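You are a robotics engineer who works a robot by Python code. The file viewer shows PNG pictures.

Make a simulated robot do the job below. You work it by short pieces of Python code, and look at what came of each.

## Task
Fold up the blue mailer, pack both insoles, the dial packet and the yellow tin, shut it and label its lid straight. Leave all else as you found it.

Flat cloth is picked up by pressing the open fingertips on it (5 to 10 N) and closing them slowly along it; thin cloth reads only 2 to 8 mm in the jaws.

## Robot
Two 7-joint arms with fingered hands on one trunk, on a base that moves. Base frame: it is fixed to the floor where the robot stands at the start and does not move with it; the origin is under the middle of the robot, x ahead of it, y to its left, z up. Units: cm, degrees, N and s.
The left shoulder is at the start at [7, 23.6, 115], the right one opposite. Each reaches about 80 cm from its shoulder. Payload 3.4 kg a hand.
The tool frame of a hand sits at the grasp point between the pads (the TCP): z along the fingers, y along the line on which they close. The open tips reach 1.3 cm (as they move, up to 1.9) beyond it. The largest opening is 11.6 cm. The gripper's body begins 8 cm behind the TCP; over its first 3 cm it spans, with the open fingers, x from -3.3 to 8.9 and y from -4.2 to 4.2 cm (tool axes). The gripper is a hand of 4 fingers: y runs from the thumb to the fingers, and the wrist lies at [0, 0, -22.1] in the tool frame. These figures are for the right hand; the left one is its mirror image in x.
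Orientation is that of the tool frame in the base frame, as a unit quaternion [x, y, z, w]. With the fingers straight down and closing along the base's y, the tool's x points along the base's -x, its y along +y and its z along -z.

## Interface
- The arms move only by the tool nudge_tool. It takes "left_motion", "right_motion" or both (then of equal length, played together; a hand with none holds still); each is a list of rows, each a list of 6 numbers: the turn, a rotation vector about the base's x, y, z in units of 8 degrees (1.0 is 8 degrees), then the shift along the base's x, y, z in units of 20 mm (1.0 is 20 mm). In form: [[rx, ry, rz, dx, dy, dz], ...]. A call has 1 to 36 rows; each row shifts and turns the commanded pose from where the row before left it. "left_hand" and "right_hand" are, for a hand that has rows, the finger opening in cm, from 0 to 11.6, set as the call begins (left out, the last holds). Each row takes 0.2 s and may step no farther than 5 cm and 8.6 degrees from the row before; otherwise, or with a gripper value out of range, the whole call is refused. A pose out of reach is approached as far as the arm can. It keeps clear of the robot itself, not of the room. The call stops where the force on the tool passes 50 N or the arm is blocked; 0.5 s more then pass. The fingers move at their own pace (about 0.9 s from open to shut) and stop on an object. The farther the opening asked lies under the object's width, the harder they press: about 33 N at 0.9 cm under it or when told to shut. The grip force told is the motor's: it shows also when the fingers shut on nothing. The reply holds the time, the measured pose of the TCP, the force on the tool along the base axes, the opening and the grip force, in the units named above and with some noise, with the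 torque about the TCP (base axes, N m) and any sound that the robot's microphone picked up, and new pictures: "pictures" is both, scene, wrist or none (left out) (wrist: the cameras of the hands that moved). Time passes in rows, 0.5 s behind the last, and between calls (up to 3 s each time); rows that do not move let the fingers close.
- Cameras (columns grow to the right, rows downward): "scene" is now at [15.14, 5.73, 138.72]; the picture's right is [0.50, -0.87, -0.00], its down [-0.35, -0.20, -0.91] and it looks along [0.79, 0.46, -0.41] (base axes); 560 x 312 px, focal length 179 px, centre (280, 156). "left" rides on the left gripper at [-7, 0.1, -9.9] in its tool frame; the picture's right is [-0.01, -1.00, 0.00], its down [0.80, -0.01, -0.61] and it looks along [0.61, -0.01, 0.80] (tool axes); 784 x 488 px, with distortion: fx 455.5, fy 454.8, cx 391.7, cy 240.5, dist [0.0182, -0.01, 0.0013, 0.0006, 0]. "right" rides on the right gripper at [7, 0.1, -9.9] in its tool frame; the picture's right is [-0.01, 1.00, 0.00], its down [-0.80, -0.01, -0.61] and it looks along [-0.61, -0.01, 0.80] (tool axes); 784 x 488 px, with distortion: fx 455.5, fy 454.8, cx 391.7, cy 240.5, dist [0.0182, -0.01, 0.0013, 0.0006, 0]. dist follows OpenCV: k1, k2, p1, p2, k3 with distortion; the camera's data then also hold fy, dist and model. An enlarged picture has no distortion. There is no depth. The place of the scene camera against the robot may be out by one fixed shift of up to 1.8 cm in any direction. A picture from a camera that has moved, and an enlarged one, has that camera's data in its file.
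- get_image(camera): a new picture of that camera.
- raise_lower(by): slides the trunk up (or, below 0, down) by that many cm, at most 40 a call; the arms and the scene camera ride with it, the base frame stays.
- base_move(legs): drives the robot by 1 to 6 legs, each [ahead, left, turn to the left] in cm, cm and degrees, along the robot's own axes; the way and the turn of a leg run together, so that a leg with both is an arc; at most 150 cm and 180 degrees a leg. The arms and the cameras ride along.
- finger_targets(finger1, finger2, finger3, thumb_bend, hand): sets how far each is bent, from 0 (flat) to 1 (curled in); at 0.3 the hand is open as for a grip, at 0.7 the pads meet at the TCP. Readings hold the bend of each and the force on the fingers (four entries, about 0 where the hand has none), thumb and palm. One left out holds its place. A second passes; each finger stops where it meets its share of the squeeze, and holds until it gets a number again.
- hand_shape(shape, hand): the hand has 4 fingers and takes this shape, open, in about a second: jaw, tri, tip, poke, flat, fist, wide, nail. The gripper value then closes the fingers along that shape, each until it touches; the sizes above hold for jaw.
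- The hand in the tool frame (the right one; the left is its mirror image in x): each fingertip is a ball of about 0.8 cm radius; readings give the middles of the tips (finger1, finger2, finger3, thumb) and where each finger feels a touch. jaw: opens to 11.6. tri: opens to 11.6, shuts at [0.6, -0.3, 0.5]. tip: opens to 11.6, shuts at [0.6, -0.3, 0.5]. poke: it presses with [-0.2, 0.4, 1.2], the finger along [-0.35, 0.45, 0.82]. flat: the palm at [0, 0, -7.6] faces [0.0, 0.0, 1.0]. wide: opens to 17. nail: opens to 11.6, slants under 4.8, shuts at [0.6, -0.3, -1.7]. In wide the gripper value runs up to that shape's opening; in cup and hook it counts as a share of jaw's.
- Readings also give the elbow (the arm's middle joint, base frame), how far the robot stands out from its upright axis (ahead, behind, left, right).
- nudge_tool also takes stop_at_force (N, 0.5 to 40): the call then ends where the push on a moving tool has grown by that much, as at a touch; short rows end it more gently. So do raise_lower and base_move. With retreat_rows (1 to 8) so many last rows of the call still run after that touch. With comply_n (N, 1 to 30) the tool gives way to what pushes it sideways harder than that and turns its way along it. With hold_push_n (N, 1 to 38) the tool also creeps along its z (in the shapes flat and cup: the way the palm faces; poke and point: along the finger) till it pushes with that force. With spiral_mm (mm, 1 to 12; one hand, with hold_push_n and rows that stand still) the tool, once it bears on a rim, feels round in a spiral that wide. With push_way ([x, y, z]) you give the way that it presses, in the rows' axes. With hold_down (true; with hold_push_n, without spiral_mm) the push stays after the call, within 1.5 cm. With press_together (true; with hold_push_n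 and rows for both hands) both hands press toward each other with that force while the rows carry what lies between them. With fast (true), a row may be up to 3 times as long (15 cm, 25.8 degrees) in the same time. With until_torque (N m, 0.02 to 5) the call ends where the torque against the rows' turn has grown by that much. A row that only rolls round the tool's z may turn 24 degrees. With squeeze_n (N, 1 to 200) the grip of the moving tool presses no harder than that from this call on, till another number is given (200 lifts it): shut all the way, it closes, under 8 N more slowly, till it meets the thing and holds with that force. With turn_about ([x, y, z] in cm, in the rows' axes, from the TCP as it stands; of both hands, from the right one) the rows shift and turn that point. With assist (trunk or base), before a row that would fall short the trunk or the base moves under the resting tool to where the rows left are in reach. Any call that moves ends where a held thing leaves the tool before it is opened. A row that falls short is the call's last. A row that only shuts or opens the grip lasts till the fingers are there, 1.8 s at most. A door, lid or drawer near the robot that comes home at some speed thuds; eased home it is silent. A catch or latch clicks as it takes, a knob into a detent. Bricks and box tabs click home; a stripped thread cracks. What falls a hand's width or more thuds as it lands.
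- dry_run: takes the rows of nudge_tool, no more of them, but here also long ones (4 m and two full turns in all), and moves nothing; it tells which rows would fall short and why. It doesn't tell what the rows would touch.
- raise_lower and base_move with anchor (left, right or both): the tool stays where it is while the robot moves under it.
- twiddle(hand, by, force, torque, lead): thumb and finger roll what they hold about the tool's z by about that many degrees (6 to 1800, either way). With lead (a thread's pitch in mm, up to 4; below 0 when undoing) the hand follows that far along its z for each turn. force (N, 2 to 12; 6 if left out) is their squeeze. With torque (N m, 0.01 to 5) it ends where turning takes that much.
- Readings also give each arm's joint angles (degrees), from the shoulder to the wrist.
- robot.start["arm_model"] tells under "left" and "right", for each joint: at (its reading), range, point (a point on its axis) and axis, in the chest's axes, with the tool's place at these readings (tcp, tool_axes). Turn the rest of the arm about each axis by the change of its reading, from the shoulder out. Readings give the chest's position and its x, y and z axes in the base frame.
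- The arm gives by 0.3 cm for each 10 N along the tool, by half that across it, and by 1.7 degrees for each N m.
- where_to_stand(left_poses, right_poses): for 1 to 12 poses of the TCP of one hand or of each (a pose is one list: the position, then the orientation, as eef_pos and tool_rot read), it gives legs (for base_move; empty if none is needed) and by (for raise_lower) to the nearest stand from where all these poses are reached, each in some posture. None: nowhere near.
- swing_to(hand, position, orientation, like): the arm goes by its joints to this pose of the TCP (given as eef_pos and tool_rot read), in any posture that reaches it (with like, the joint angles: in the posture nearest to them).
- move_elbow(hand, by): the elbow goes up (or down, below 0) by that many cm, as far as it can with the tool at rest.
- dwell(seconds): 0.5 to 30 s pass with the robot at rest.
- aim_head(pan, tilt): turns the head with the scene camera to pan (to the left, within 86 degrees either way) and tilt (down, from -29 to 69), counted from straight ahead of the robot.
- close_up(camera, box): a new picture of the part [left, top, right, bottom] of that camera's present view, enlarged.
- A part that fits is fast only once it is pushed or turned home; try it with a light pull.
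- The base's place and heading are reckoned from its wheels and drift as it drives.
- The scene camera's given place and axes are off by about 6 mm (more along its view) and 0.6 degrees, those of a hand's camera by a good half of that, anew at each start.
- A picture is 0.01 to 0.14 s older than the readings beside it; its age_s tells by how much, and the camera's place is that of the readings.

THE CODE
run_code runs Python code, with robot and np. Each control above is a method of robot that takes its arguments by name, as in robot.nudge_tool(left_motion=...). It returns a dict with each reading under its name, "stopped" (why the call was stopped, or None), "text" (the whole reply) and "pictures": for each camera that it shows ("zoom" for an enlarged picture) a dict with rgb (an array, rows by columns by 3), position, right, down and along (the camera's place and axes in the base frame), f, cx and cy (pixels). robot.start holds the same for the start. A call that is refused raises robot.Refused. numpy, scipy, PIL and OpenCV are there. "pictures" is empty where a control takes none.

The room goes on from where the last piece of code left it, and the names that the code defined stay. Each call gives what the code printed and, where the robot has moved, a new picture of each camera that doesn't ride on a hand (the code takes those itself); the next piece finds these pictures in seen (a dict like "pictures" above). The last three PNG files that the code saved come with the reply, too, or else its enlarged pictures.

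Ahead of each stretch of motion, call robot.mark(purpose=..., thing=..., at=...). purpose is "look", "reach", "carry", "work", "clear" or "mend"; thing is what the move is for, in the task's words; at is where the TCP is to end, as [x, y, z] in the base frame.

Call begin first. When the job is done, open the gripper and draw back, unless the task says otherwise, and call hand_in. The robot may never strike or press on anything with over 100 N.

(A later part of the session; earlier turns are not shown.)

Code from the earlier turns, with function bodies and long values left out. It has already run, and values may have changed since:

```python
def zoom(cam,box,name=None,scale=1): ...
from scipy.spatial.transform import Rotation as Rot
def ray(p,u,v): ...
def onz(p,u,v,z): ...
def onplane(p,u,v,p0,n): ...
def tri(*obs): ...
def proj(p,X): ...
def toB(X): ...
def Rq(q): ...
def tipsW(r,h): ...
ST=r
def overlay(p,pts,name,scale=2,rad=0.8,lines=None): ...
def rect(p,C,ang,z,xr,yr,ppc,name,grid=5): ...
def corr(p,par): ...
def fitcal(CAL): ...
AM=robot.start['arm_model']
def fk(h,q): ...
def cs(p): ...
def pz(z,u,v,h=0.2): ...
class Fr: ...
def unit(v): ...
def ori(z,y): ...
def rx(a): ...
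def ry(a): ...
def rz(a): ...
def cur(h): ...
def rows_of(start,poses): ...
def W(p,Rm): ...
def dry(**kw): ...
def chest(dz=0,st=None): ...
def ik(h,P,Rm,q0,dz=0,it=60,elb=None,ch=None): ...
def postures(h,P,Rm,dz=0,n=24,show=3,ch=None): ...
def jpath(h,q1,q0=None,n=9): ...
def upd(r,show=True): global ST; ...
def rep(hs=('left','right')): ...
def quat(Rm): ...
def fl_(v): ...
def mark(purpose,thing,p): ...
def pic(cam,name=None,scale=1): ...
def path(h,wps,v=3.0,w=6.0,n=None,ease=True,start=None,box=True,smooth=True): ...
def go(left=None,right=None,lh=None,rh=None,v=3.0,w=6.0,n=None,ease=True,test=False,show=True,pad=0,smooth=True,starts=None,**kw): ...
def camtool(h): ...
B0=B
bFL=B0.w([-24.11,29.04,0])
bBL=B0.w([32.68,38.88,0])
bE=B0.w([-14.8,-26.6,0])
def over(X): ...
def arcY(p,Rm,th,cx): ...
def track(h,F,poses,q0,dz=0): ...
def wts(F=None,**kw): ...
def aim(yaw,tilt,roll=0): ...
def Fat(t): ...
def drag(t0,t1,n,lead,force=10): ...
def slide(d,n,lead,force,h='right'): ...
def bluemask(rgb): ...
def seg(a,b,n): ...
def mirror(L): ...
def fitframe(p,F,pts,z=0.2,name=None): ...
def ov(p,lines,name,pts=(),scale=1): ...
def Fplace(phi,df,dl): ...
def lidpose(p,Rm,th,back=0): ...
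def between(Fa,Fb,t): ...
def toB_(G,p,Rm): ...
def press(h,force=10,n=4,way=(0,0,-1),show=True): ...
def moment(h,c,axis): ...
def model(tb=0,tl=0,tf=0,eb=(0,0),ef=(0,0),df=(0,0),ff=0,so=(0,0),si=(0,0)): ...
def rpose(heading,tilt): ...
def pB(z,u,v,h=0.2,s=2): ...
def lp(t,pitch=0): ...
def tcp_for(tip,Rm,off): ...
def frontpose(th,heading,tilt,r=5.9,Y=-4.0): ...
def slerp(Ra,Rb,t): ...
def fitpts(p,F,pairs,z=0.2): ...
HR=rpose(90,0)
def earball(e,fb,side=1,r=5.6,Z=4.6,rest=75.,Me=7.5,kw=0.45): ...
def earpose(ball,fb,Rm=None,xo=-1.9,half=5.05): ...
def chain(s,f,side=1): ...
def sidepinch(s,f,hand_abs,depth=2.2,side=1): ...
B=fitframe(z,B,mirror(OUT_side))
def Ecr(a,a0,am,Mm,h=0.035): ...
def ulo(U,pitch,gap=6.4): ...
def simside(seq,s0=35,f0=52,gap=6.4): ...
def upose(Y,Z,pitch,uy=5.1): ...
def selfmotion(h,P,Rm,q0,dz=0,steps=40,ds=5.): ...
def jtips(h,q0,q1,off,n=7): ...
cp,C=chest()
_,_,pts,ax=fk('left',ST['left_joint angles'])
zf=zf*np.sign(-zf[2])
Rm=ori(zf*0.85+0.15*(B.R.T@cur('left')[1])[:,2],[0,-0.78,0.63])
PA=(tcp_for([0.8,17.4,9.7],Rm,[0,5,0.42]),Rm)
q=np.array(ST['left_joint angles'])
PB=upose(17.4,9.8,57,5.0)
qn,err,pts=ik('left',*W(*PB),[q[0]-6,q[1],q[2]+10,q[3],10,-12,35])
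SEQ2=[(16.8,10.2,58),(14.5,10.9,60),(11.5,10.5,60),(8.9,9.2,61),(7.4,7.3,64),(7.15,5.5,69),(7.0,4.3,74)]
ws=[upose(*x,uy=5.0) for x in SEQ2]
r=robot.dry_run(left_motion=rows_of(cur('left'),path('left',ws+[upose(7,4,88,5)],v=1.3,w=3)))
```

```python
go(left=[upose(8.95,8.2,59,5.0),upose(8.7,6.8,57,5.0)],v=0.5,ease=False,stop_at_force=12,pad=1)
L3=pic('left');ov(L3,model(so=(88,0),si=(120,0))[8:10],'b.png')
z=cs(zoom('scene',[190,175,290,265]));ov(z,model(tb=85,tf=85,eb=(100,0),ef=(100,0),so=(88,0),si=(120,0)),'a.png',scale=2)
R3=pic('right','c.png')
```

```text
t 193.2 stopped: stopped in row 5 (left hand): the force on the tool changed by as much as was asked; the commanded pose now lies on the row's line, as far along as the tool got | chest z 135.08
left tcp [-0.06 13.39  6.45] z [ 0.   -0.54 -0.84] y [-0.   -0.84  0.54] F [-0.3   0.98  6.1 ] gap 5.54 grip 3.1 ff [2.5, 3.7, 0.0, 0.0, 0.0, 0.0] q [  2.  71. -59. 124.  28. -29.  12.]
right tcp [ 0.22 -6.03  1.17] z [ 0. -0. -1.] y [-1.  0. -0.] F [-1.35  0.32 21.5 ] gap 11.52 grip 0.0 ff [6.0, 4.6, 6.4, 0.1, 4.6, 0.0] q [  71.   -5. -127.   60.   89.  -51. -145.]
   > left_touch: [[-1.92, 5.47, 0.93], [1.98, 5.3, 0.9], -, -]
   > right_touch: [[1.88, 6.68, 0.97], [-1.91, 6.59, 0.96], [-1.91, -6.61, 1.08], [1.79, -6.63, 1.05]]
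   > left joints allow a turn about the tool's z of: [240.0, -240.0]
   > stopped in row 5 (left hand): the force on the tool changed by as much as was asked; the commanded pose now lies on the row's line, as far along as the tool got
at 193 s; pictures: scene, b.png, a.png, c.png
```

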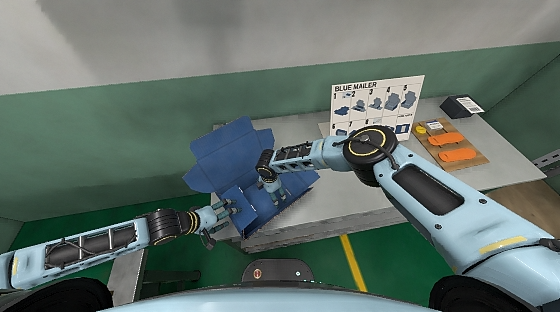

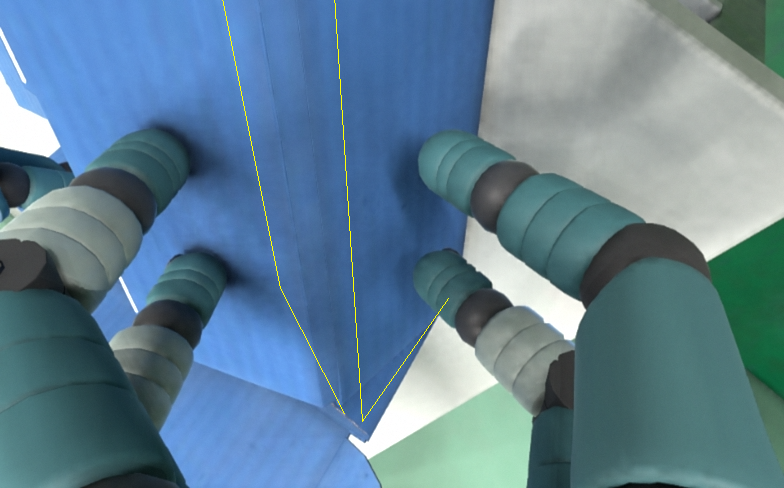

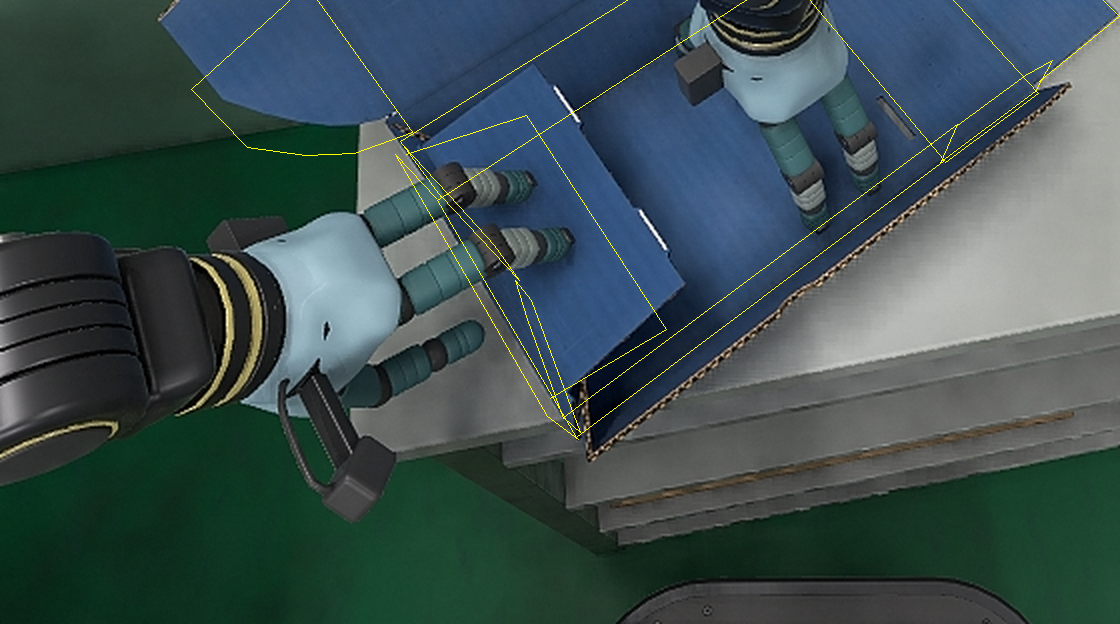

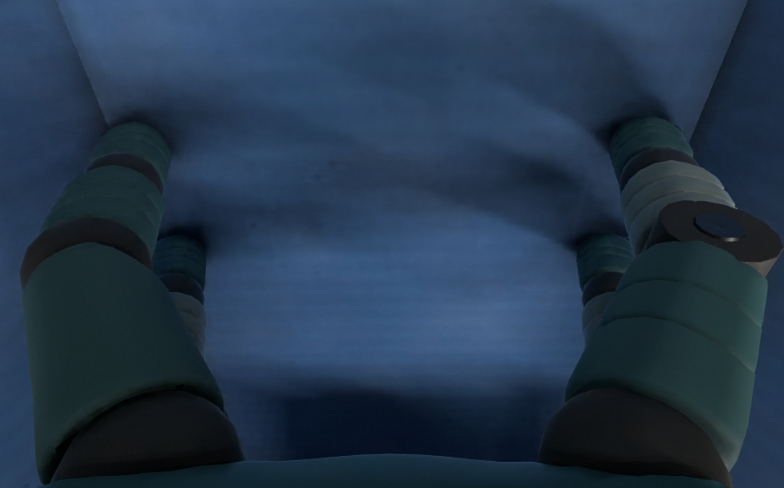

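```python
def chest_after(turn,dz):
    cp,C=chest(dz);return cp,rz(turn)@C
def GR(heading=90,pitch=45): 
    z=rz(heading)@np.array([np.cos(np.radians(pitch)),0,-np.sin(np.radians(pitch))]);return ori(z,rz(heading)@np.array([0,1,0]))
print(GR()[:,0],GR()[:,1])
for turn,dz in ((22,-9),(27,-9)):
    ch=chest_after(turn,dz);print(turn,dz)
    q=np.array(ST['right_joint angles'])
    for p,Rm in [([0,-6,1.2],HR),([0,-14,8],GR(88,70)),([-2,-21,4],GR(78,45)),([2,-19,4],GR(78,45)),([0,-15,4],GR(90,45)),([0,-9,4],GR(90,45))]:
        q,err,pts=ik('right',*W(p,Rm),q,ch=ch);print('  R',p,q.round(),round(err,1),'elbow',B.b(pts[3]).round(),'wrist',B.b(pts[5]).round())
    q=np.array(ST['left_joint angles'])
    for x in [(8.9,8.4,58),(7.2,4.4,71),(7,4,88)]:
        q,err,pts=ik('left',*W(*upose(*x,5.0)),q,ch=ch);print('  L',x,q.round(),round(err,1),'elbow',B.b(pts[3]).round())
print('card corner',B.b(B0.w([14.86,-20.47,0])),'robot to bench line',over([-0.13,80.75,0]))
zc=cs(zoom('scene',[220,235,340,300],'a.png',2))
```

```text
[-0.   -0.71 -0.71] [-1.  0.  0.]
22 -9
  R [0, -6, 1.2] [  94.   28. -134.  103.   83.  -49. -118.] 0.0 elbow [-13. -25.  44.] wrist [ 0. -6. 23.]
  R [0, -14, 8] [ 100.   56. -131.  104.  111.  -48. -160.] 0.0 elbow [-24. -32.  45.] wrist [ -0. -22.  29.]
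  R [-2, -21, 4] [  11.   50.  -19.   80.   98.  -82. -172.] 4.9 elbow [-34. -29.  27.] wrist [ -5. -36.  20.]
  R [2, -19, 4] [  18.   42.  -20.   75.   90.  -85. -172.] 4.0 elbow [-30. -27.  25.] wrist [ -1. -34.  20.]
  R [0, -15, 4] [  19.   41.  -25.   79.   90.  -89. -172.] 5.3 elbow [-30. -26.  25.] wrist [ -0. -31.  20.]
  R [0, -9, 4] [  18.   41.  -31.   87.   89.  -82. -172.] 2.4 elbow [-30. -26.  24.] wrist [ -0. -25.  20.]
  L (8.9, 8.4, 58) [ 29.  51. -64. 124.  53. -57. -12.] 0.0 elbow [-7. 55. 28.]
  L (7.2, 4.4, 71) [ 34.  39. -69. 116.  47. -73.  -7.] 0.0 elbow [-5. 49. 25.]
  L (7, 4, 88) [ 41.  26. -73. 109.  47. -94.  -1.] 0.0 elbow [-3. 43. 25.]
27 -9
  R [0, -6, 1.2] [  96.   34. -137.  108.   79.  -47. -114.] 0.0 elbow [-11. -25.  44.] wrist [ 0. -6. 23.]
  R [0, -14, 8] [ 106.   64. -137.  109.  109.  -47. -159.] 0.0 elbow [-23. -33.  46.] wrist [ -0. -22.  29.]
  R [-2, -21, 4] [  -1.   56.  -11.   84.  103.  -78. -172.] 5.2 elbow [-34. -30.  28.] wrist [ -5. -36.  20.]
  R [2, -19, 4] [   8.   45.   -9.   80.   91.  -85. -172.] 3.9 elbow [-30. -27.  25.] wrist [ -1. -34.  20.]
  R [0, -15, 4] [   9.   44.  -14.   84.   90.  -89. -172.] 5.1 elbow [-30. -26.  25.] wrist [ -0. -31.  20.]
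  R [0, -9, 4] [   8.   44.  -21.   92.   89.  -82. -172.] 2.3 elbow [-30. -26.  24.] wrist [  0. -25.  20.]
  L (8.9, 8.4, 58) [ 31.  44. -66. 120.  55. -60. -16.] 0.0 elbow [-9. 54. 26.]
  L (7.2, 4.4, 71) [ 36.  32. -71. 112.  48. -74. -10.] 0.0 elbow [-7. 49. 25.]
  L (7, 4, 88) [ 44.  20. -75. 104.  48. -94.  -5.] 0.0 elbow [-5. 43. 25.]
card corner [  0.06 -40.58   0.  ] robot to bench line (27.2, -19.5)
at 193 s; pictures: a.png
```

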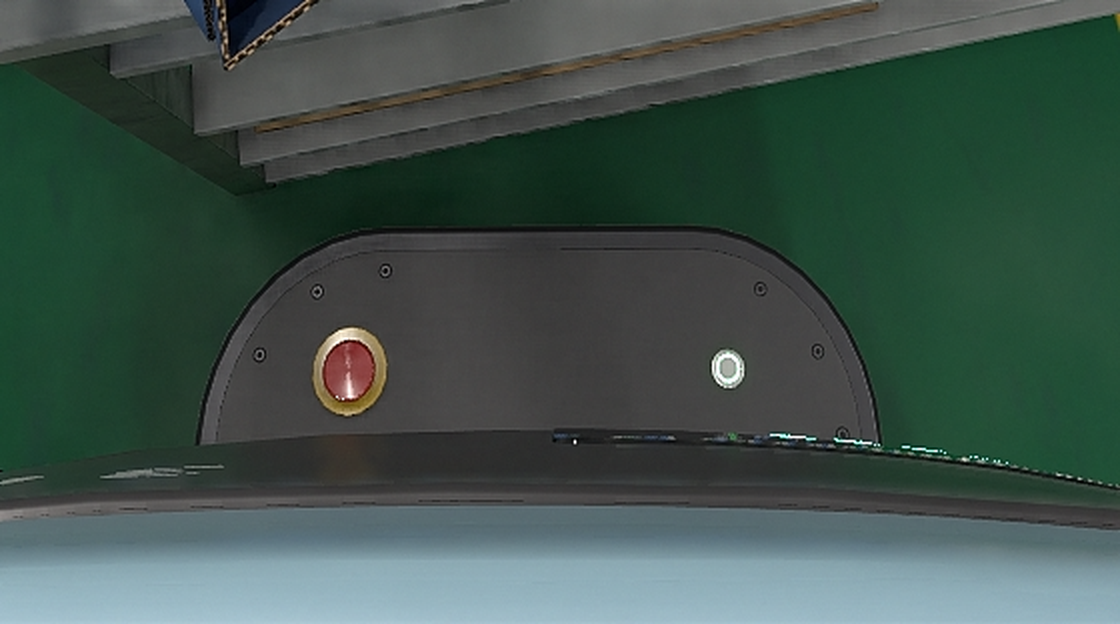

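```python
import inspect
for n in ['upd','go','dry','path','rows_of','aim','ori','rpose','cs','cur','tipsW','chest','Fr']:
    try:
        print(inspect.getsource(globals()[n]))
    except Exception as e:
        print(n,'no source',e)
print(AM['left']['range'],AM['right']['range'])
s=pic('scene','s.png',2);l=pic('left','l.png');r=pic('right','r.png')
```

```text
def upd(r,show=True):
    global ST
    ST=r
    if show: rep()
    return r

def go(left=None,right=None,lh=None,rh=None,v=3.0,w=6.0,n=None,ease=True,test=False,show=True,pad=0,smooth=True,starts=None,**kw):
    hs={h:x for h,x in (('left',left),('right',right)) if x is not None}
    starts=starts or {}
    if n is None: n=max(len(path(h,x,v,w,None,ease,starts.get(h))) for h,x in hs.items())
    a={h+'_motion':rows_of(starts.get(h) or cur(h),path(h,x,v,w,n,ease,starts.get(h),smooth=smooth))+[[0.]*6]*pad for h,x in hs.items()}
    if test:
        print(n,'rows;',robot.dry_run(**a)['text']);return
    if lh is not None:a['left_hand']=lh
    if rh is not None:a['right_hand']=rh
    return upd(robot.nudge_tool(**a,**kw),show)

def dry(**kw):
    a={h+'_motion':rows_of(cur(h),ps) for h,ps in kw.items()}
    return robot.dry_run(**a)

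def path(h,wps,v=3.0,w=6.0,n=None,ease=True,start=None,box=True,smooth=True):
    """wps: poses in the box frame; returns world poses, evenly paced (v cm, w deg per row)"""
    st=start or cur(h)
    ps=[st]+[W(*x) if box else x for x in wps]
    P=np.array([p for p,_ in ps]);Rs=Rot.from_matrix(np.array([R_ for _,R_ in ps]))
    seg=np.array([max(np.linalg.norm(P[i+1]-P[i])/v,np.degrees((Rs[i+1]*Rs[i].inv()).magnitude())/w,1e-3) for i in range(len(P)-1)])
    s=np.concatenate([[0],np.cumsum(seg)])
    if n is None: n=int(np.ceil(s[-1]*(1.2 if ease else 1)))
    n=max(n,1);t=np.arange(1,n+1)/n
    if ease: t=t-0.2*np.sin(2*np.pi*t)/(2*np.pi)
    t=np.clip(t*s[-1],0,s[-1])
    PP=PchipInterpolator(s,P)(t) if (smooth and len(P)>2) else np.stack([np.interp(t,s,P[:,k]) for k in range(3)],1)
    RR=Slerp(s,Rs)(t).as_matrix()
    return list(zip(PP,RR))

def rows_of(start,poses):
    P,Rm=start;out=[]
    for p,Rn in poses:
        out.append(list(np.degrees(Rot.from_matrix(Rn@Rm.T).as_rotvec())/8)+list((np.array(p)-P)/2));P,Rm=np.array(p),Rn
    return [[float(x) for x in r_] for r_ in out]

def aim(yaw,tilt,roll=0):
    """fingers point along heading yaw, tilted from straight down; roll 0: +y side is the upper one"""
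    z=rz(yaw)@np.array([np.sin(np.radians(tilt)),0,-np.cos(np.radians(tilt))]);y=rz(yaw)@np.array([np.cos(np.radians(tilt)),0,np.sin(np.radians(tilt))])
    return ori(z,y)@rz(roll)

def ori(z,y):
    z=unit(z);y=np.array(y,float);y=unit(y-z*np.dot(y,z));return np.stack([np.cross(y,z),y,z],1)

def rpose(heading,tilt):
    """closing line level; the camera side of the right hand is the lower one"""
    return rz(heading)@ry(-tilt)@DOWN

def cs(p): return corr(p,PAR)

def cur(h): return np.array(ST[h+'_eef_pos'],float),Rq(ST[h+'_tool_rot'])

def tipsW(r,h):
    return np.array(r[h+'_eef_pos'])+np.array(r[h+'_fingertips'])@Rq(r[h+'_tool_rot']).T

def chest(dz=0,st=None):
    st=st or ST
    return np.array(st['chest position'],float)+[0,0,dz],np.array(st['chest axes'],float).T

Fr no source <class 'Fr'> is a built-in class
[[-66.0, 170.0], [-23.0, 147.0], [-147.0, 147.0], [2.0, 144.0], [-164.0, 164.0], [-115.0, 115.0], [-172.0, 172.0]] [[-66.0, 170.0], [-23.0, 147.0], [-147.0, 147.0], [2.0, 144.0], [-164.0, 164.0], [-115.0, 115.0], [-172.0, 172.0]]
at 193 s; pictures: s.png, l.png, r.png
```

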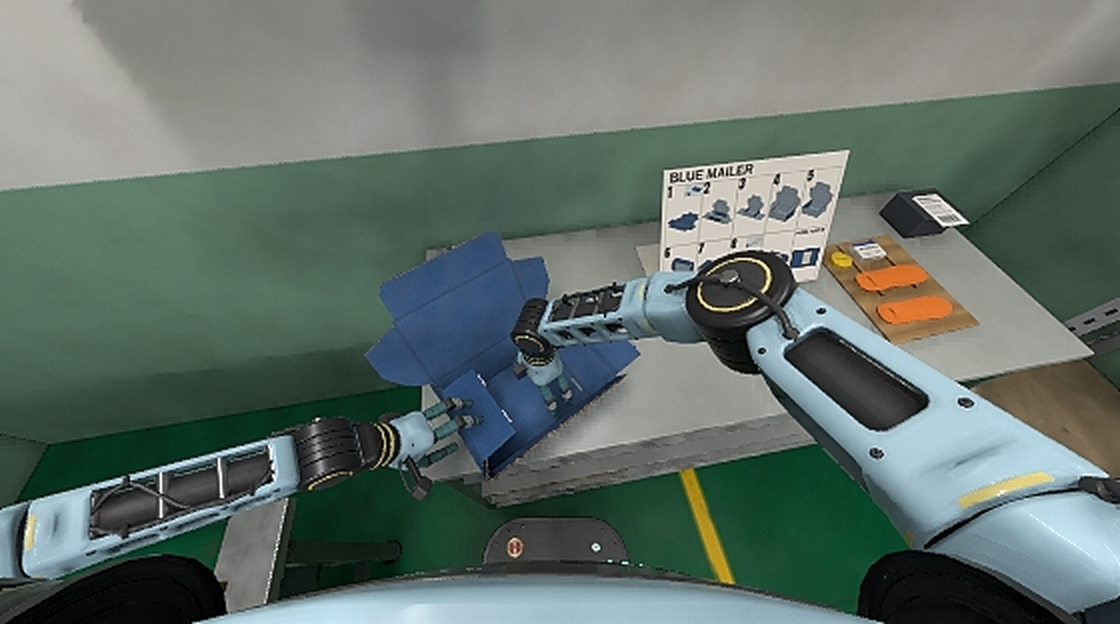

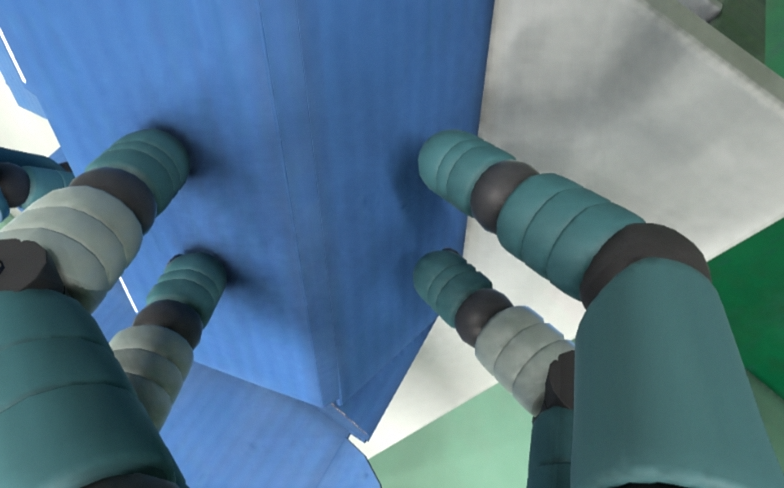

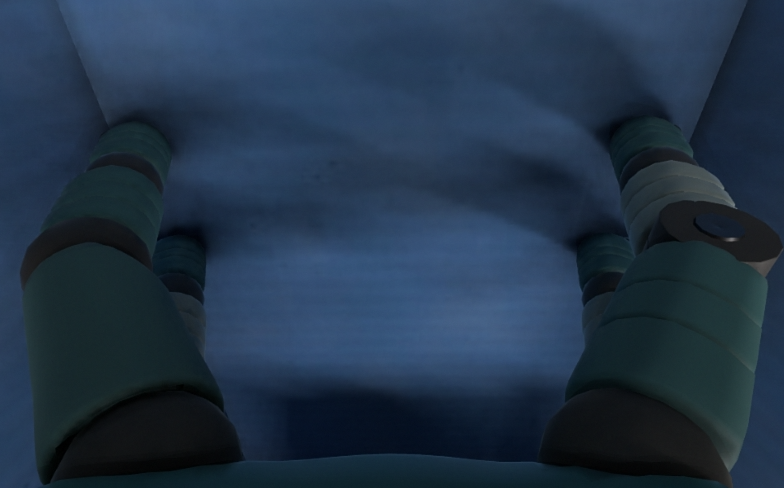

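```python
z=zoom('scene',[170,105,330,245],'z1.png',1)
print(z['rgb'].shape)
z2=zoom('scene',[205,170,295,245],'z2.png',1)
print(ST['text'])
```

```text
(312, 560, 3)
clock: 193.2
left_eef_pos: [27.7, 102.04, 88.65]
left_tool_rot: [0.891, 0.356, 0.106, 0.262]
left_force: [-0.9, 0.5, 6.1]
left_wrist_torque: [-0.19, -0.24, -0.03]
left_finger_gap: 5.54
left_grasp_force: 3.1
left_shape: fingers
left_bend: [0.37, 0.37, 0.66, 0.66]
left_finger forces: [2.5, 3.7, 0.0, 0.0, 0.0, 0.0]
left_fingertips: [[-2.0, 5.63, 0.26], [1.84, 5.57, 0.35], [1.89, -1.42, 0.47], [-1.76, -1.39, 0.42]]
left_touch: [[-1.92, 5.47, 0.93], [1.98, 5.3, 0.9], -, -]
left_joint angles: [1.8, 70.9, -59.2, 123.5, 28.0, -28.8, 12.0]
left_elbow: [2.76, 129.84, 123.91]
right_eef_pos: [41.33, 88.21, 83.37]
right_tool_rot: [0.919, -0.394, 0.001, -0.001]
right_force: [-1.2, -0.7, 21.5]
right_still pressing with: 22
right_wrist_torque: [0.05, -0.01, -0.01]
right_finger_gap: 11.52
right_grasp_force: 0.0
right_shape: jaw
right_bend: [0.3, 0.3, 0.3, 0.29]
right_finger forces: [6.0, 4.6, 6.4, 0.1, 4.6, 0.0]
right_fingertips: [[1.95, 6.65, 0.41], [-1.89, 6.52, 0.45], [-1.9, -6.56, 0.53], [1.82, -6.57, 0.49]]
right_touch: [[1.88, 6.68, 0.97], [-1.91, 6.59, 0.96], [-1.91, -6.61, 1.08], [1.79, -6.63, 1.05]]
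right_joint angles: [70.7, -5.2, -126.6, 59.6, 89.1, -50.7, -145.4]
right_elbow: [33.82, 65.75, 124.37]
left joints allow a turn about the tool's z of: [240.0, -240.0]
trunk travel left (down, up): [-85.9, 8.1]
robot x, y, heading: [-0.13, 80.75, 6.8]
stands out: [49.8, 26.3, 55.8, 29.5]
chest position: [-0.3, 80.59, 135.08]
chest axes: [[0.9928, 0.1196, 0.001], [-0.1196, 0.9928, -0.0008], [-0.0011, 0.0007, 1.0]]
head pan, tilt: [-0.1, 56.1]
stopped in row 5 (left hand): the force on the tool changed by as much as was asked; the commanded pose now lies on the row's line, as far along as the tool got
at 193 s; pictures: z1.png, z2.png
```

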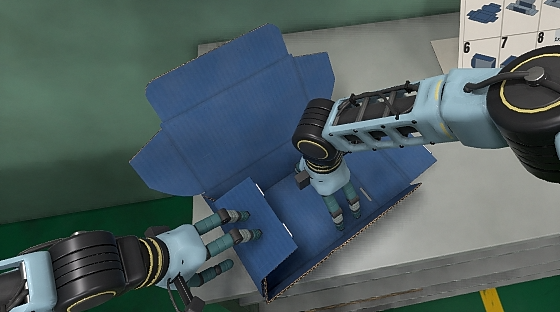

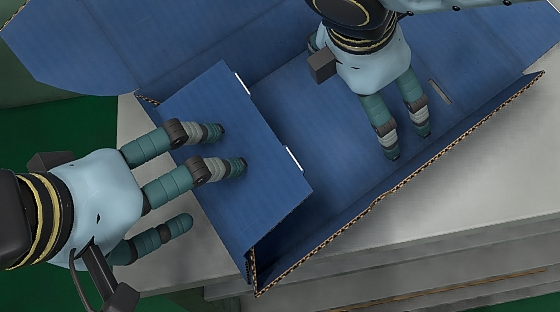

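```python
def stand(turn=0,dz=0,ahead=0,left=0):
    cp,C=chest(dz);x,y,hd=ST['robot x, y, heading'];o=np.array([x,y,0.])
    d=rz(hd)@np.array([ahead,left,0.])
    return o+d+rz(turn)@(cp-o),rz(turn)@C
def ikn(h,P,Rm,q0,ch,it=25,gain=3.0):
    """IK with a null-space push away from the joint limits"""
    cp,C=ch;Pt=C.T@(np.array(P)-cp);Rt=C.T@Rm
    lo,hi=np.array(AM[h]['range']).T;q=np.array(q0,float)
    for k in range(it):
        p,Rr,pts,ax=fk(h,q)
        e=np.concatenate([(Pt-p)/20,Rot.from_matrix(Rt@Rr.T).as_rotvec()])
        J=np.concatenate([np.cross(ax,p-pts).T/20,ax.T])
        dq=np.degrees(J.T@np.linalg.solve(J@J.T+1e-3*np.eye(6),e))
        if k<it-8:
            nv=np.linalg.svd(J)[2][-1]
            g=np.exp(-(q-lo)/15)-np.exp(-(hi-q)/15)
            dq+=nv*np.clip(gain*(nv@g),-0.5,0.5)
        m=np.abs(dq).max()
        if m>15: dq*=15/m
        q=np.clip(q+dq,lo,hi)
    p,Rr,pts,ax=fk(h,q)
    err=np.linalg.norm(Pt-p)+20*np.linalg.norm(Rot.from_matrix(Rt@Rr.T).as_rotvec())
    return q,err,pts@C.T+cp
def follow(h,wps,q0,ch,F=None,start=None,verbose=False):
    F=F or B;lo,hi=np.array(AM[h]['range']).T;q=np.array(q0,float);st=start or cur(h);worst=0;mm=99
    for p,Rm in wps:
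        tg=(F.w(p),F.wR(Rm))
        for P,R_ in path(h,[tg],3,8,None,False,st,box=False):
            q,err,pts=ikn(h,P,R_,q,ch);worst=max(worst,err);mm=min(mm,np.minimum(q-lo,hi-q).min())
        st=tg
        if verbose: print('    ',np.round(p,1),np.round(q),'err %.1f'%err,'m %.0f'%np.minimum(q-lo,hi-q).min(),'elbow',F.b(pts[3]).round(0))
    return q,worst,mm
def standmove(h,q0,turn,dz,ahead,left,n=6):
    q=np.array(q0,float);P,R_=cur(h)
    for t in np.linspace(0,1,n+1)[1:]: q,err,_=ikn(h,P,R_,q,stand(turn*t,dz*t,ahead*t,left*t))
    return q,err
qL0,qR0=ST['left_joint angles'],ST['right_joint angles']
Rw=[([0.2,-8,13],rpose(90,0)),([0,-22,11],GR(82,60)),([-2,-22,4.5],GR(75,48)),([2,-19,4.5],GR(85,48)),([0,-16,4.2],GR(90,48)),([0,-8.5,4],GR(90,48))]
Lw=[upose(8.7,6.8,57,5),upose(7.8,5.4,61,5),upose(7.2,4.4,71,5),([0,12.3,4],aim(-90,2,0))]
for turn,left in ((0,0),(12,0),(20,0),(20,-5),(26,0)):
  for dz in (0,-8,-15):
    ch=stand(turn,dz,-1.5,left)
    ql,el=standmove('left',qL0,turn,dz,-1.5,left);qr,er=standmove('right',qR0,turn,dz,-1.5,left)
    q1,w1,m1=follow('left',Lw,ql,ch);q2,w2,m2=follow('right',Rw,qr,ch)
    print(turn,left,dz,'| L %.1f err %.1f m %.0f'%(el,w1,m1),np.round(q1),'| R %.1f err %.1f m %.0f'%(er,w2,m2),np.round(q2))
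```

```text
0 0 0 | L 0.0 err 0.0 m 27 [ 23.  48. -67. 112.  40. -76.   7.] | R 0.0 err 20.2 m 0 [  52.   -6.  -61.   12.   90.  -78. -172.]
0 0 -8 | L 0.0 err 0.0 m 12 [ 28.  53. -63. 125.  48. -86.  10.] | R 0.0 err 13.8 m 0 [  50.   11.  -62.   51.   90.  -83. -172.]
0 0 -15 | L 3.0 err 0.0 m 1 [ 35.  56. -60. 133.  57. -94.  14.] | R 0.0 err 8.1 m 0 [  52.   16.  -59.   65.   92.  -88. -172.]
12 0 0 | L 0.0 err 0.0 m 34 [ 33.  34. -74. 102.  41. -79.  -1.] | R 0.0 err 15.4 m 0 [  38.   22.  -55.   52.   90.  -75. -172.]
12 0 -8 | L 0.0 err 0.0 m 19 [ 40.  38. -72. 114.  49. -89.   4.] | R 0.0 err 7.9 m 0 [  38.   30.  -52.   72.   90.  -80. -172.]
12 0 -15 | L 0.0 err 0.0 m 9 [ 50.  41. -72. 122.  59. -95.   9.] | R 0.0 err 4.2 m 0 [  40.   34.  -48.   83.   92.  -86. -172.]
20 0 0 | L 0.0 err 0.0 m 35 [ 38.  25. -78.  94.  43. -80.  -5.] | R 0.0 err 11.7 m 0 [  28.   33.  -47.   65.   90.  -73. -172.]
20 0 -8 | L 0.0 err 0.0 m 25 [ 46.  29. -78. 107.  50. -89.   0.] | R 0.0 err 6.4 m 0 [  27.   40.  -42.   83.   90.  -79. -172.]
20 0 -15 | L 0.0 err 0.0 m 16 [ 56.  31. -78. 114.  61. -94.   6.] | R 0.0 err 3.1 m 0 [  28.   44.  -36.   93.   92.  -85. -170.]
20 -5 0 | L 0.0 err 0.0 m 39 [ 39.  32. -78.  96.  46. -76. -10.] | R 0.0 err 10.6 m 0 [  33.   27.  -52.   60.   90.  -71. -172.]
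20 -5 -8 | L 0.0 err 0.0 m 27 [ 46.  36. -76. 108.  53. -86.  -5.] | R 0.0 err 5.0 m 0 [  33.   35.  -49.   79.   89.  -76. -172.]
20 -5 -15 | L 0.0 err 0.0 m 18 [ 55.  39. -75. 115.  62. -92.  -1.] | R 0.0 err 1.9 m 0 [  37.   39.  -47.   89.   92.  -80. -166.]
26 0 0 | L 0.0 err 0.0 m 36 [ 41.  18. -81.  88.  44. -79.  -9.] | R 0.0 err 10.6 m 0 [  19.   39.  -38.   72.   90.  -72. -172.]
26 0 -8 | L 0.0 err 0.0 m 27 [ 49.  21. -81. 101.  52. -88.  -3.] | R 0.0 err 5.9 m 0 [  16.   45.  -30.   89.   90.  -78. -172.]
26 0 -15 | L 0.0 err 0.0 m 21 [ 60.  23. -82. 108.  62. -93.   3.] | R 0.0 err 4.3 m 0 [  16.   49.  -24.   99.   92.  -85. -169.]
at 193 s; pictures: none, as the robot has not moved
```

```python
def GU(heading=90,pitch=45): return GR(heading,pitch)@rz(180)
print(GU(90,45).round(2))
def Rwps(pitch,sg=1):
    return [([0.2,-7,12],rpose(90,0)),([0.2,-11,14],rpose(90,0)@rz(60*sg)),([0,-15,14],rpose(88,10)@rz(120*sg)),([0,-22,11],GU(82,65)),([-2,-22,4.5],GU(75,pitch)),([2,-19,4.5],GU(85,pitch)),([0,-16,4.2],GU(90,pitch)),([0,-8.5,4],GU(90,pitch))]
for sg in (1,-1):
    print('sg',sg);follow('right',Rwps(48,sg),qR0,stand(),verbose=True)
```

```text
[[ 0.    1.    0.  ]
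 [ 0.71 -0.    0.71]
 [ 0.71  0.   -0.71]]
sg 1
     [ 0.2 -7.  12. ] [  78.    8. -110.   80.   81.  -67. -141.] err 0.0 m 31 elbow [-23. -22.  46.]
     [  0.2 -11.   14. ] [  74.   15. -100.   82.   76.  -74.  -87.] err 0.0 m 38 elbow [-26. -25.  45.]
     [  0 -15  14] [ 69.  22. -92.  77.  83. -73. -40.] err 0.0 m 42 elbow [-29. -27.  44.]
     [  0 -22  11] [ 63.  22. -84.  53.  99. -72.  -5.] err 0.0 m 43 elbow [-30. -26.  41.]
     [ -2.  -22.    4.5] [ 54.  10. -73.  17. 112. -76. -31.] err 0.4 m 15 elbow [-27. -21.  38.]
     [  2.  -19.    4.5] [ 56.   4. -75.  17. 108. -79. -32.] err 3.7 m 15 elbow [-25. -19.  38.]
     [  0.  -16.    4.2] [ 55.   3. -76.  17. 107. -80. -35.] err 2.1 m 15 elbow [-25. -18.  38.]
     [ 0.  -8.5  4. ] [ 51.   2. -77.  28. 104. -74. -25.] err 0.0 m 25 elbow [-25. -17.  36.]
sg -1
     [ 0.2 -7.  12. ] [  78.    8. -110.   80.   81.  -67. -141.] err 0.0 m 31 elbow [-23. -22.  46.]
     [  0.2 -11.   14. ] [  86.   11. -116.   82.   90.  -63. -172.] err 11.6 m 0 elbow [-24. -24.  50.]
     [  0 -15  14] [  76.   21. -102.   77.   91.  -67. -172.] err 37.6 m 0 elbow [-28. -27.  46.]
     [  0 -22  11] [ 62.  22. -81.  53.  96. -74.  -5.] err 0.0 m 41 elbow [-30. -26.  41.]
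     [ -2.  -22.    4.5] [ 54.  10. -71.  17. 109. -77. -31.] err 0.4 m 15 elbow [-27. -21.  38.]
     [  2.  -19.    4.5] [ 55.   4. -73.  17. 106. -79. -32.] err 3.7 m 15 elbow [-25. -19.  38.]
     [  0.  -16.    4.2] [ 54.   2. -74.  17. 104. -80. -35.] err 2.1 m 15 elbow [-25. -18.  38.]
     [ 0.  -8.5  4. ] [ 50.   2. -75.  28. 102. -74. -25.] err 0.0 m 25 elbow [-25. -17.  36.]
at 193 s; pictures: none, as the robot has not moved
```

```python
def Rwps(pitch):
    return [([0.2,-7,12],rpose(90,0)),([0.2,-11,14],rpose(90,0)@rz(60)),([0,-15,14],rpose(88,10)@rz(120)),([0,-22,11],GU(82,65)),([-2,-21.5,2],GU(80,pitch)),([1.8,-21,2],GU(80,pitch)),([1.5,-18.5,2],GU(90,pitch)),([0,-14.2,3.6],GU(90,pitch)),([0,-8.5,3.3],GU(90,pitch))]
for dz in (-6,-9,-12):
  for pitch in (45,52):
    ch=stand(0,dz)
    ql,el=standmove('left',qL0,0,dz,0,0);qr,er=standmove('right',qR0,0,dz,0,0)
    q1,w1,m1=follow('left',Lw,ql,ch);q2,w2,m2=follow('right',Rwps(pitch),qr,ch)
    print(dz,pitch,'| L %.1f err %.1f m %.0f'%(el,w1,m1),np.round(ql),np.round(q1),'| R %.1f err %.1f m %.0f'%(er,w2,m2),np.round(q2))
ch=stand(0,-8);qr,er=standmove('right',qR0,0,-8,0,0);follow('right',Rwps(50),qr,ch,verbose=True)
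```

```text
-6 45 | L 0.0 err 0.0 m 13 [  5.  80. -57. 135.  33. -33.  15.] [ 24.  53. -64. 124.  44. -84.  11.] | R 0.0 err 33.6 m 0 [ 65. -23. -80.   2. 114. -99. -69.]
-6 52 | L 0.0 err 0.0 m 13 [  5.  80. -57. 135.  33. -33.  15.] [ 24.  53. -64. 124.  44. -84.  11.] | R 0.0 err 35.9 m 0 [ 68. -23. -80.   2. 109. -97. -79.]
-9 45 | L 0.0 err 0.0 m 8 [  7.  85. -55. 140.  37. -34.  16.] [ 27.  55. -62. 129.  47. -87.  12.] | R 0.0 err 33.6 m 0 [  67.  -23.  -82.    2.  113. -104.  -72.]
-9 52 | L 0.0 err 0.0 m 8 [  7.  85. -55. 140.  37. -34.  16.] [ 27.  55. -62. 129.  47. -87.  12.] | R 0.0 err 0.0 m 14 [ 60.  18. -86.  63. 107. -70.  -3.]
-12 45 | L 0.9 err 0.0 m 3 [  9.  89. -53. 144.  42. -35.  16.] [ 29.  56. -60. 133.  51. -91.  14.] | R 0.0 err 0.5 m 9 [ 60.  20. -82.  62. 113. -75.  -6.]
-12 52 | L 0.9 err 0.0 m 3 [  9.  89. -53. 144.  42. -35.  16.] [ 29.  56. -60. 133.  51. -91.  14.] | R 0.0 err 0.0 m 32 [ 64.  21. -87.  68. 109. -71.   0.]
     [ 0.2 -7.  12. ] [  82.   12. -100.   88.   82.  -78. -139.] err 0.0 m 33 elbow [-24. -24.  41.]
     [  0.2 -11.   14. ] [ 84.  17. -99.  89.  85. -80. -84.] err 0.0 m 35 elbow [-26. -26.  42.]
     [  0 -15  14] [ 82.  25. -96.  85.  93. -76. -36.] err 0.0 m 39 elbow [-29. -28.  41.]
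     [  0 -22  11] [ 75.  29. -91.  66. 107. -75.   3.] err 0.0 m 40 elbow [-31. -29.  38.]
     [ -2.  -21.5   2. ] [ 60.  23. -83.  43. 116. -75. -19.] err 0.0 m 40 elbow [-30. -26.  32.]
     [  1.8 -21.    2. ] [ 62.   6. -81.  16. 115. -80. -28.] err 0.4 m 14 elbow [-24. -20.  32.]
     [  1.5 -18.5   2. ] [ 62.   3. -81.  17. 111. -84. -32.] err 0.9 m 15 elbow [-24. -19.  33.]
     [  0.  -14.2   3.6] [ 60.  16. -82.  48. 110. -78. -16.] err 0.0 m 37 elbow [-28. -24.  32.]
     [ 0.  -8.5  3.3] [ 58.  17. -83.  59. 107. -72.  -7.] err 0.0 m 40 elbow [-29. -24.  31.]
at 193 s; pictures: none, as the robot has not moved
```

```python
for turn,ah,lf in ((12,-1,0),(16,-1,0),(16,-1,-4),(20,-1,-3)):
  for dz in (0,-5,-9):
    ch=stand(turn,dz,ah,lf)
    ql,el=standmove('left',qL0,turn,dz,ah,lf);qr,er=standmove('right',qR0,turn,dz,ah,lf)
    q1,w1,m1=follow('left',Lw,ql,ch);q2,w2,m2=follow('right',Rwps(47),qr,ch)
    print(turn,lf,dz,'| L %.1f err %.1f m %.0f'%(el,w1,m1),np.round(ql),np.round(q1),'| R %.1f err %.1f m %.0f'%(er,w2,m2),np.round(q2))
print(bFL,bE,bBL,B.o,np.degrees(B.ang))
```

```text
12 0 0 | L 0.0 err 0.0 m 33 [ 18.  57. -66. 115.  45. -39. -10.] [ 32.  35. -74. 103.  41. -79.  -0.] | R 0.0 err 61.0 m 0 [  67.  -23.  -75.    2.  110. -105. -103.]
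12 0 -5 | L 0.0 err 0.0 m 24 [ 20.  61. -63. 124.  48. -44.  -7.] [ 36.  37. -73. 111.  45. -85.   3.] | R 0.0 err 0.0 m 23 [ 50.  32. -78.  65. 110. -67. -10.]
12 0 -9 | L 0.0 err 0.0 m 17 [ 22.  64. -60. 131.  51. -49.  -5.] [ 40.  39. -72. 116.  50. -90.   5.] | R 0.0 err 0.0 m 36 [ 55.  37. -81.  74. 112. -67.  -4.]
16 0 0 | L 0.0 err 0.0 m 35 [ 21.  52. -68. 112.  48. -41. -14.] [ 34.  30. -76.  99.  41. -80.  -3.] | R 0.0 err 69.1 m 0 [  66.  -23.  -75.    2.  109. -110. -110.]
16 0 -5 | L 0.0 err 0.0 m 26 [ 23.  56. -64. 121.  50. -48. -11.] [ 39.  33. -75. 107.  46. -86.   0.] | R 0.0 err 0.0 m 37 [ 48.  39. -77.  71. 111. -64.  -8.]
16 0 -9 | L 0.0 err 0.0 m 20 [ 25.  59. -61. 128.  53. -52.  -8.] [ 43.  34. -75. 113.  50. -90.   3.] | R 0.0 err 0.0 m 36 [ 53.  44. -80.  79. 113. -64.  -3.]
16 -4 0 | L 0.0 err 0.0 m 37 [ 23.  58. -68. 111.  57. -38. -22.] [ 35.  36. -75. 100.  44. -77.  -6.] | R 0.0 err 77.0 m 0 [  70.  -23.  -73.    2.  110. -106. -106.]
16 -4 -5 | L 0.0 err 0.0 m 28 [ 24.  62. -64. 120.  59. -43. -18.] [ 39.  39. -74. 109.  48. -83.  -4.] | R 0.0 err 0.0 m 35 [ 49.  33. -78.  67. 109. -63.  -5.]
16 -4 -9 | L 0.0 err 0.0 m 21 [ 26.  65. -61. 126.  61. -48. -16.] [ 43.  41. -73. 114.  53. -88.  -1.] | R 0.0 err 0.0 m 36 [ 54.  38. -80.  76. 112. -63.  -0.]
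20 -3 0 | L 0.0 err 0.0 m 37 [ 26.  51. -69. 109.  56. -42. -24.] [ 38.  30. -78.  96.  44. -78.  -8.] | R 0.0 err 0.0 m 9 [ 40.  34. -71.  61. 107. -62. -13.]
20 -3 -5 | L 0.0 err 0.0 m 30 [ 27.  55. -65. 117.  58. -48. -20.] [ 42.  33. -77. 105.  48. -84.  -5.] | R 0.0 err 0.0 m 38 [ 47.  41. -77.  74. 111. -61.  -5.]
20 -3 -9 | L 0.0 err 0.0 m 24 [ 29.  58. -62. 123.  60. -52. -17.] [ 46.  34. -76. 110.  53. -88.  -2.] | R 0.0 err 0.0 m 36 [ 52.  46. -80.  82. 113. -61.  -0.]
[ 20.25 107.38  82.2 ] [36.46 53.35 82.2 ] [ 75.36 124.26  82.2 ] [37.   92.41 82.2 ] 43.764022216242005
at 193 s; pictures: none, as the robot has not moved
```

```python
PL0,PR0=cur('left'),cur('right')
mark('reach','blue mailer',B.b(PR0[0]))
r=upd(robot.base_move(legs=[[-1.0,-1.5,16]],anchor='both'))
print(ST['robot x, y, heading'])
r=upd(robot.raise_lower(by=-6,anchor='both'))
z=zoom('scene',[220,105,380,245],'z1.png',2)
l=pic('left','l.png');r_=pic('right','r.png')
```

```text
t 197.0 stopped: None | chest z 135.04
left tcp [-0.06 13.33  6.45] z [-0.   -0.53 -0.85] y [-0.01 -0.85  0.53] F [-1.13  0.12  3.9 ] gap 5.6 grip 2.3 ff [2.0, 2.9, 0.0, 0.0, 0.1, 0.1] q [ 21.  54. -67. 113.  50. -42. -16.]
right tcp [ 0.12 -6.29  1.11] z [-0. -0. -1.] y [-1.  0.  0.] F [ 0.61  1.22 21.8 ] gap 11.48 grip 0.0 ff [5.2, 6.5, 4.0, 0.0, 5.3, 0.1] q [  76.   12. -130.   76.   84.  -46. -130.]
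   > left_touch: [[-1.92, 5.48, 0.91], [1.94, 5.41, 0.95], -, -]
   > right_touch: [[1.97, 6.53, 1.05], [-1.84, 6.5, 1.0], [-1.81, -6.71, 1.03], [1.83, -6.67, 1.04]]
[-0.86, 78.76, 22.5]
t 198.8 stopped: None | chest z 129.05
left tcp [ 0.02 13.38  6.52] z [-0.   -0.54 -0.84] y [-0.01 -0.84  0.54] F [ 0.15 -0.42  4.  ] gap 5.33 grip 1.9 ff [1.6, 2.0, 0.0, 0.0, 0.0, 0.0] q [ 23.  60. -63. 124.  53. -48. -12.]
right tcp [ 0.18 -6.34  1.09] z [ 0.  0. -1.] y [-1.  0. -0.] F [-1.41 -0.31 22.2 ] gap 11.58 grip 0.1 ff [5.4, 6.2, 5.8, 0.1, 4.2, 0.0] q [  85.   17. -129.   88.   86.  -50. -126.]
   > left_touch: [[-1.95, 5.16, 0.99], [1.91, 5.09, 0.97], -, -]
   > right_touch: [[1.89, 6.6, 0.97], [-1.91, 6.61, 1.14], [-1.91, -6.58, 1.05], [1.9, -6.61, 1.1]]
at 199 s; pictures: scene, z1.png, l.png, r.png
```

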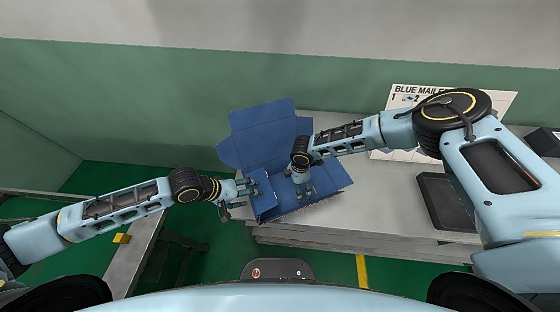

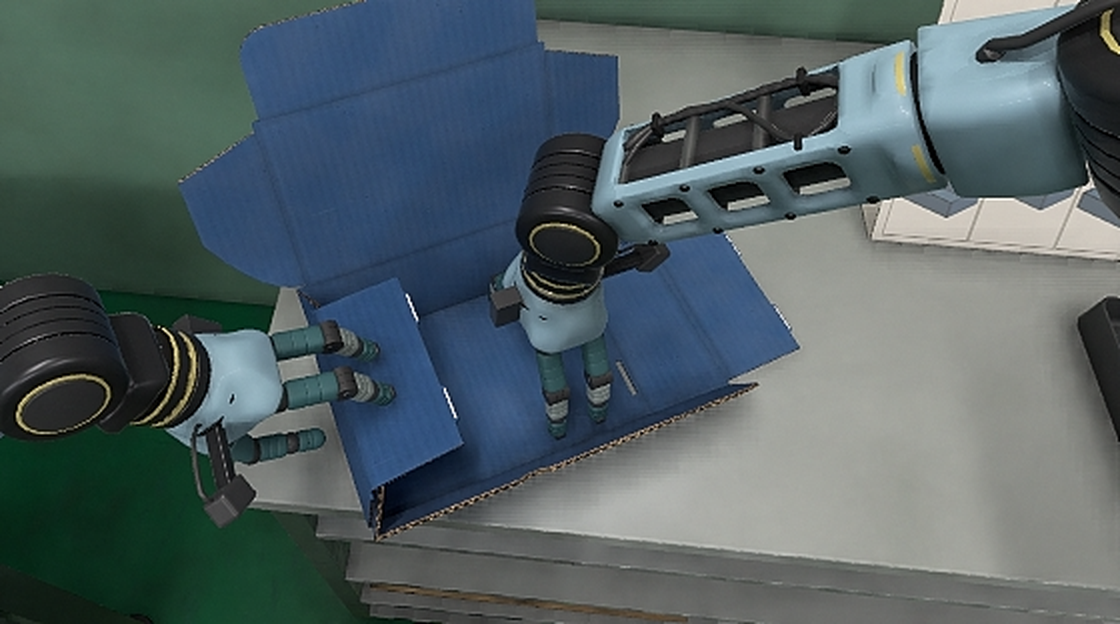

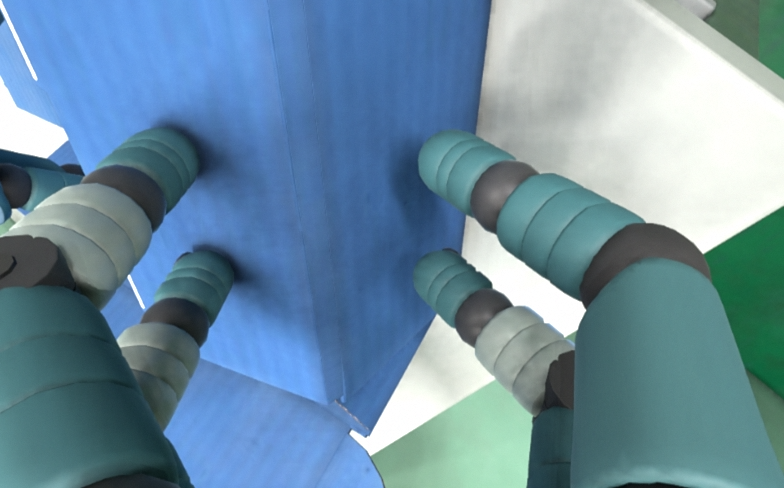

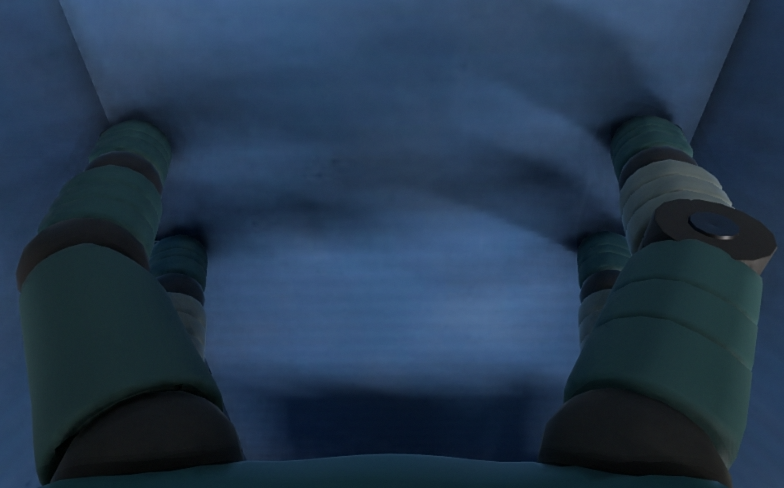

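```python
zc=cs(z)
ov(zc,model(tb=69,tf=68,eb=(118,0),ef=(118,0),so=(97,0),si=(70,0)),'o.png',pts=list(tipsW(ST,'left'))+list(tipsW(ST,'right')),scale=2)
ps=path('right',Rwps(47),4,20,None,False)
print(len(ps));print(dry(right=ps)['text'])
```

```text
19
every row is in reach
right fingertips at the last pose, as now bent (base frame): [[46.5, 91.8, 85.7], [48.4, 89.8, 83.1], [38.9, 80.7, 83.1], [36.9, 82.7, 85.7]]
at 199 s; pictures: scene, o.png
```

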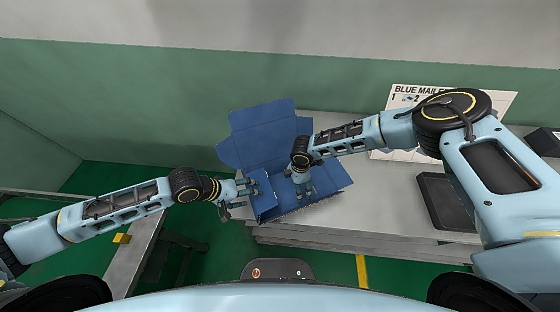

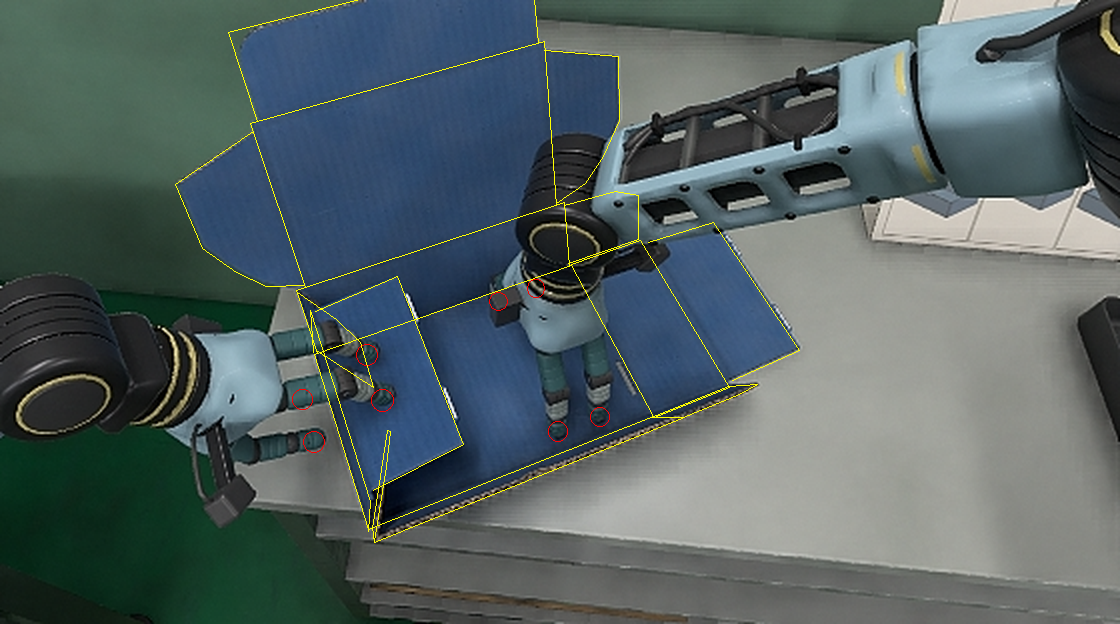

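```python
mark('work','blue mailer',B.b(cur('left')[0]))
press('left',14,n=4)
mark('reach','blue mailer',[-2.5,-24,4.5])
wp=[([0.2,-6.5,5],rpose(90,0)@rz(3)),([0.2,-8,10.5],rpose(90,0)@rz(20)),([0,-13,13],rpose(88,3)@rz(80)),([-1,-19,12.5],rpose(85,12)@rz(140)),([-2,-23,8.5],GU(81,58)),([-2.5,-24,4.5],GU(80,48))]
go(right=wp,v=3,w=7.0,ease=False)
```

```text
t 200.3 stopped: None | chest z 129.22
left tcp [-0.03 13.13  6.14] z [-0.   -0.54 -0.84] y [-0.01 -0.84  0.54] F [ 0.13  0.71 10.1 ] gap 5.49 grip 5.2 ff [4.5, 5.2, 0.0, 0.0, 0.0, 0.0] q [ 23.  60. -63. 123.  53. -46. -13.]
right tcp [ 0.12 -6.35  1.08] z [ 0. -0. -1.] y [-1.  0. -0.] F [-0.86  0.41 21.9 ] gap 11.54 grip 0.0 ff [7.5, 3.8, 6.1, 0.0, 4.2, 0.0] q [  85.   17. -129.   88.   85.  -50. -126.]
   > left_touch: [[-1.82, 5.44, 0.92], [1.94, 5.28, 0.93], -, -]
   > right_touch: [[1.97, 6.6, 1.02], [-1.86, 6.6, 0.96], [-1.89, -6.68, 1.11], [1.78, -6.53, 1.14]]
   > left joints allow a turn about the tool's z of: [220.0, -240.0]
t 207.8 stopped: None | chest z 128.81
left tcp [ 0.03 13.19  6.08] z [-0.   -0.55 -0.83] y [-0.01 -0.83  0.55] F [ 0.29  2.91 14.2 ] gap 5.65 grip 7.0 ff [7.7, 6.7, 0.1, 0.0, 0.0, 0.0] q [ 22.  60. -63. 123.  53. -45. -13.]
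right tcp [ -2.47 -24.32   3.79] z [ 0.12  0.66 -0.74] y [ 0.98 -0.18  0.  ] F [ 0.49  0.08 -0.6 ] gap 11.54 grip 0.0 ff [0.0, 0.0, 0.0, 0.0, 0.0, 0.0] q [  68.   50. -108.   62.  143.  -62.  -26.]
   > left_touch: [[-1.86, 5.48, 0.77], [1.91, 5.54, 0.65], -, -]
   > right joints allow a turn about the tool's z of: [200.0, -150.0]
at 208 s; pictures: scene
```

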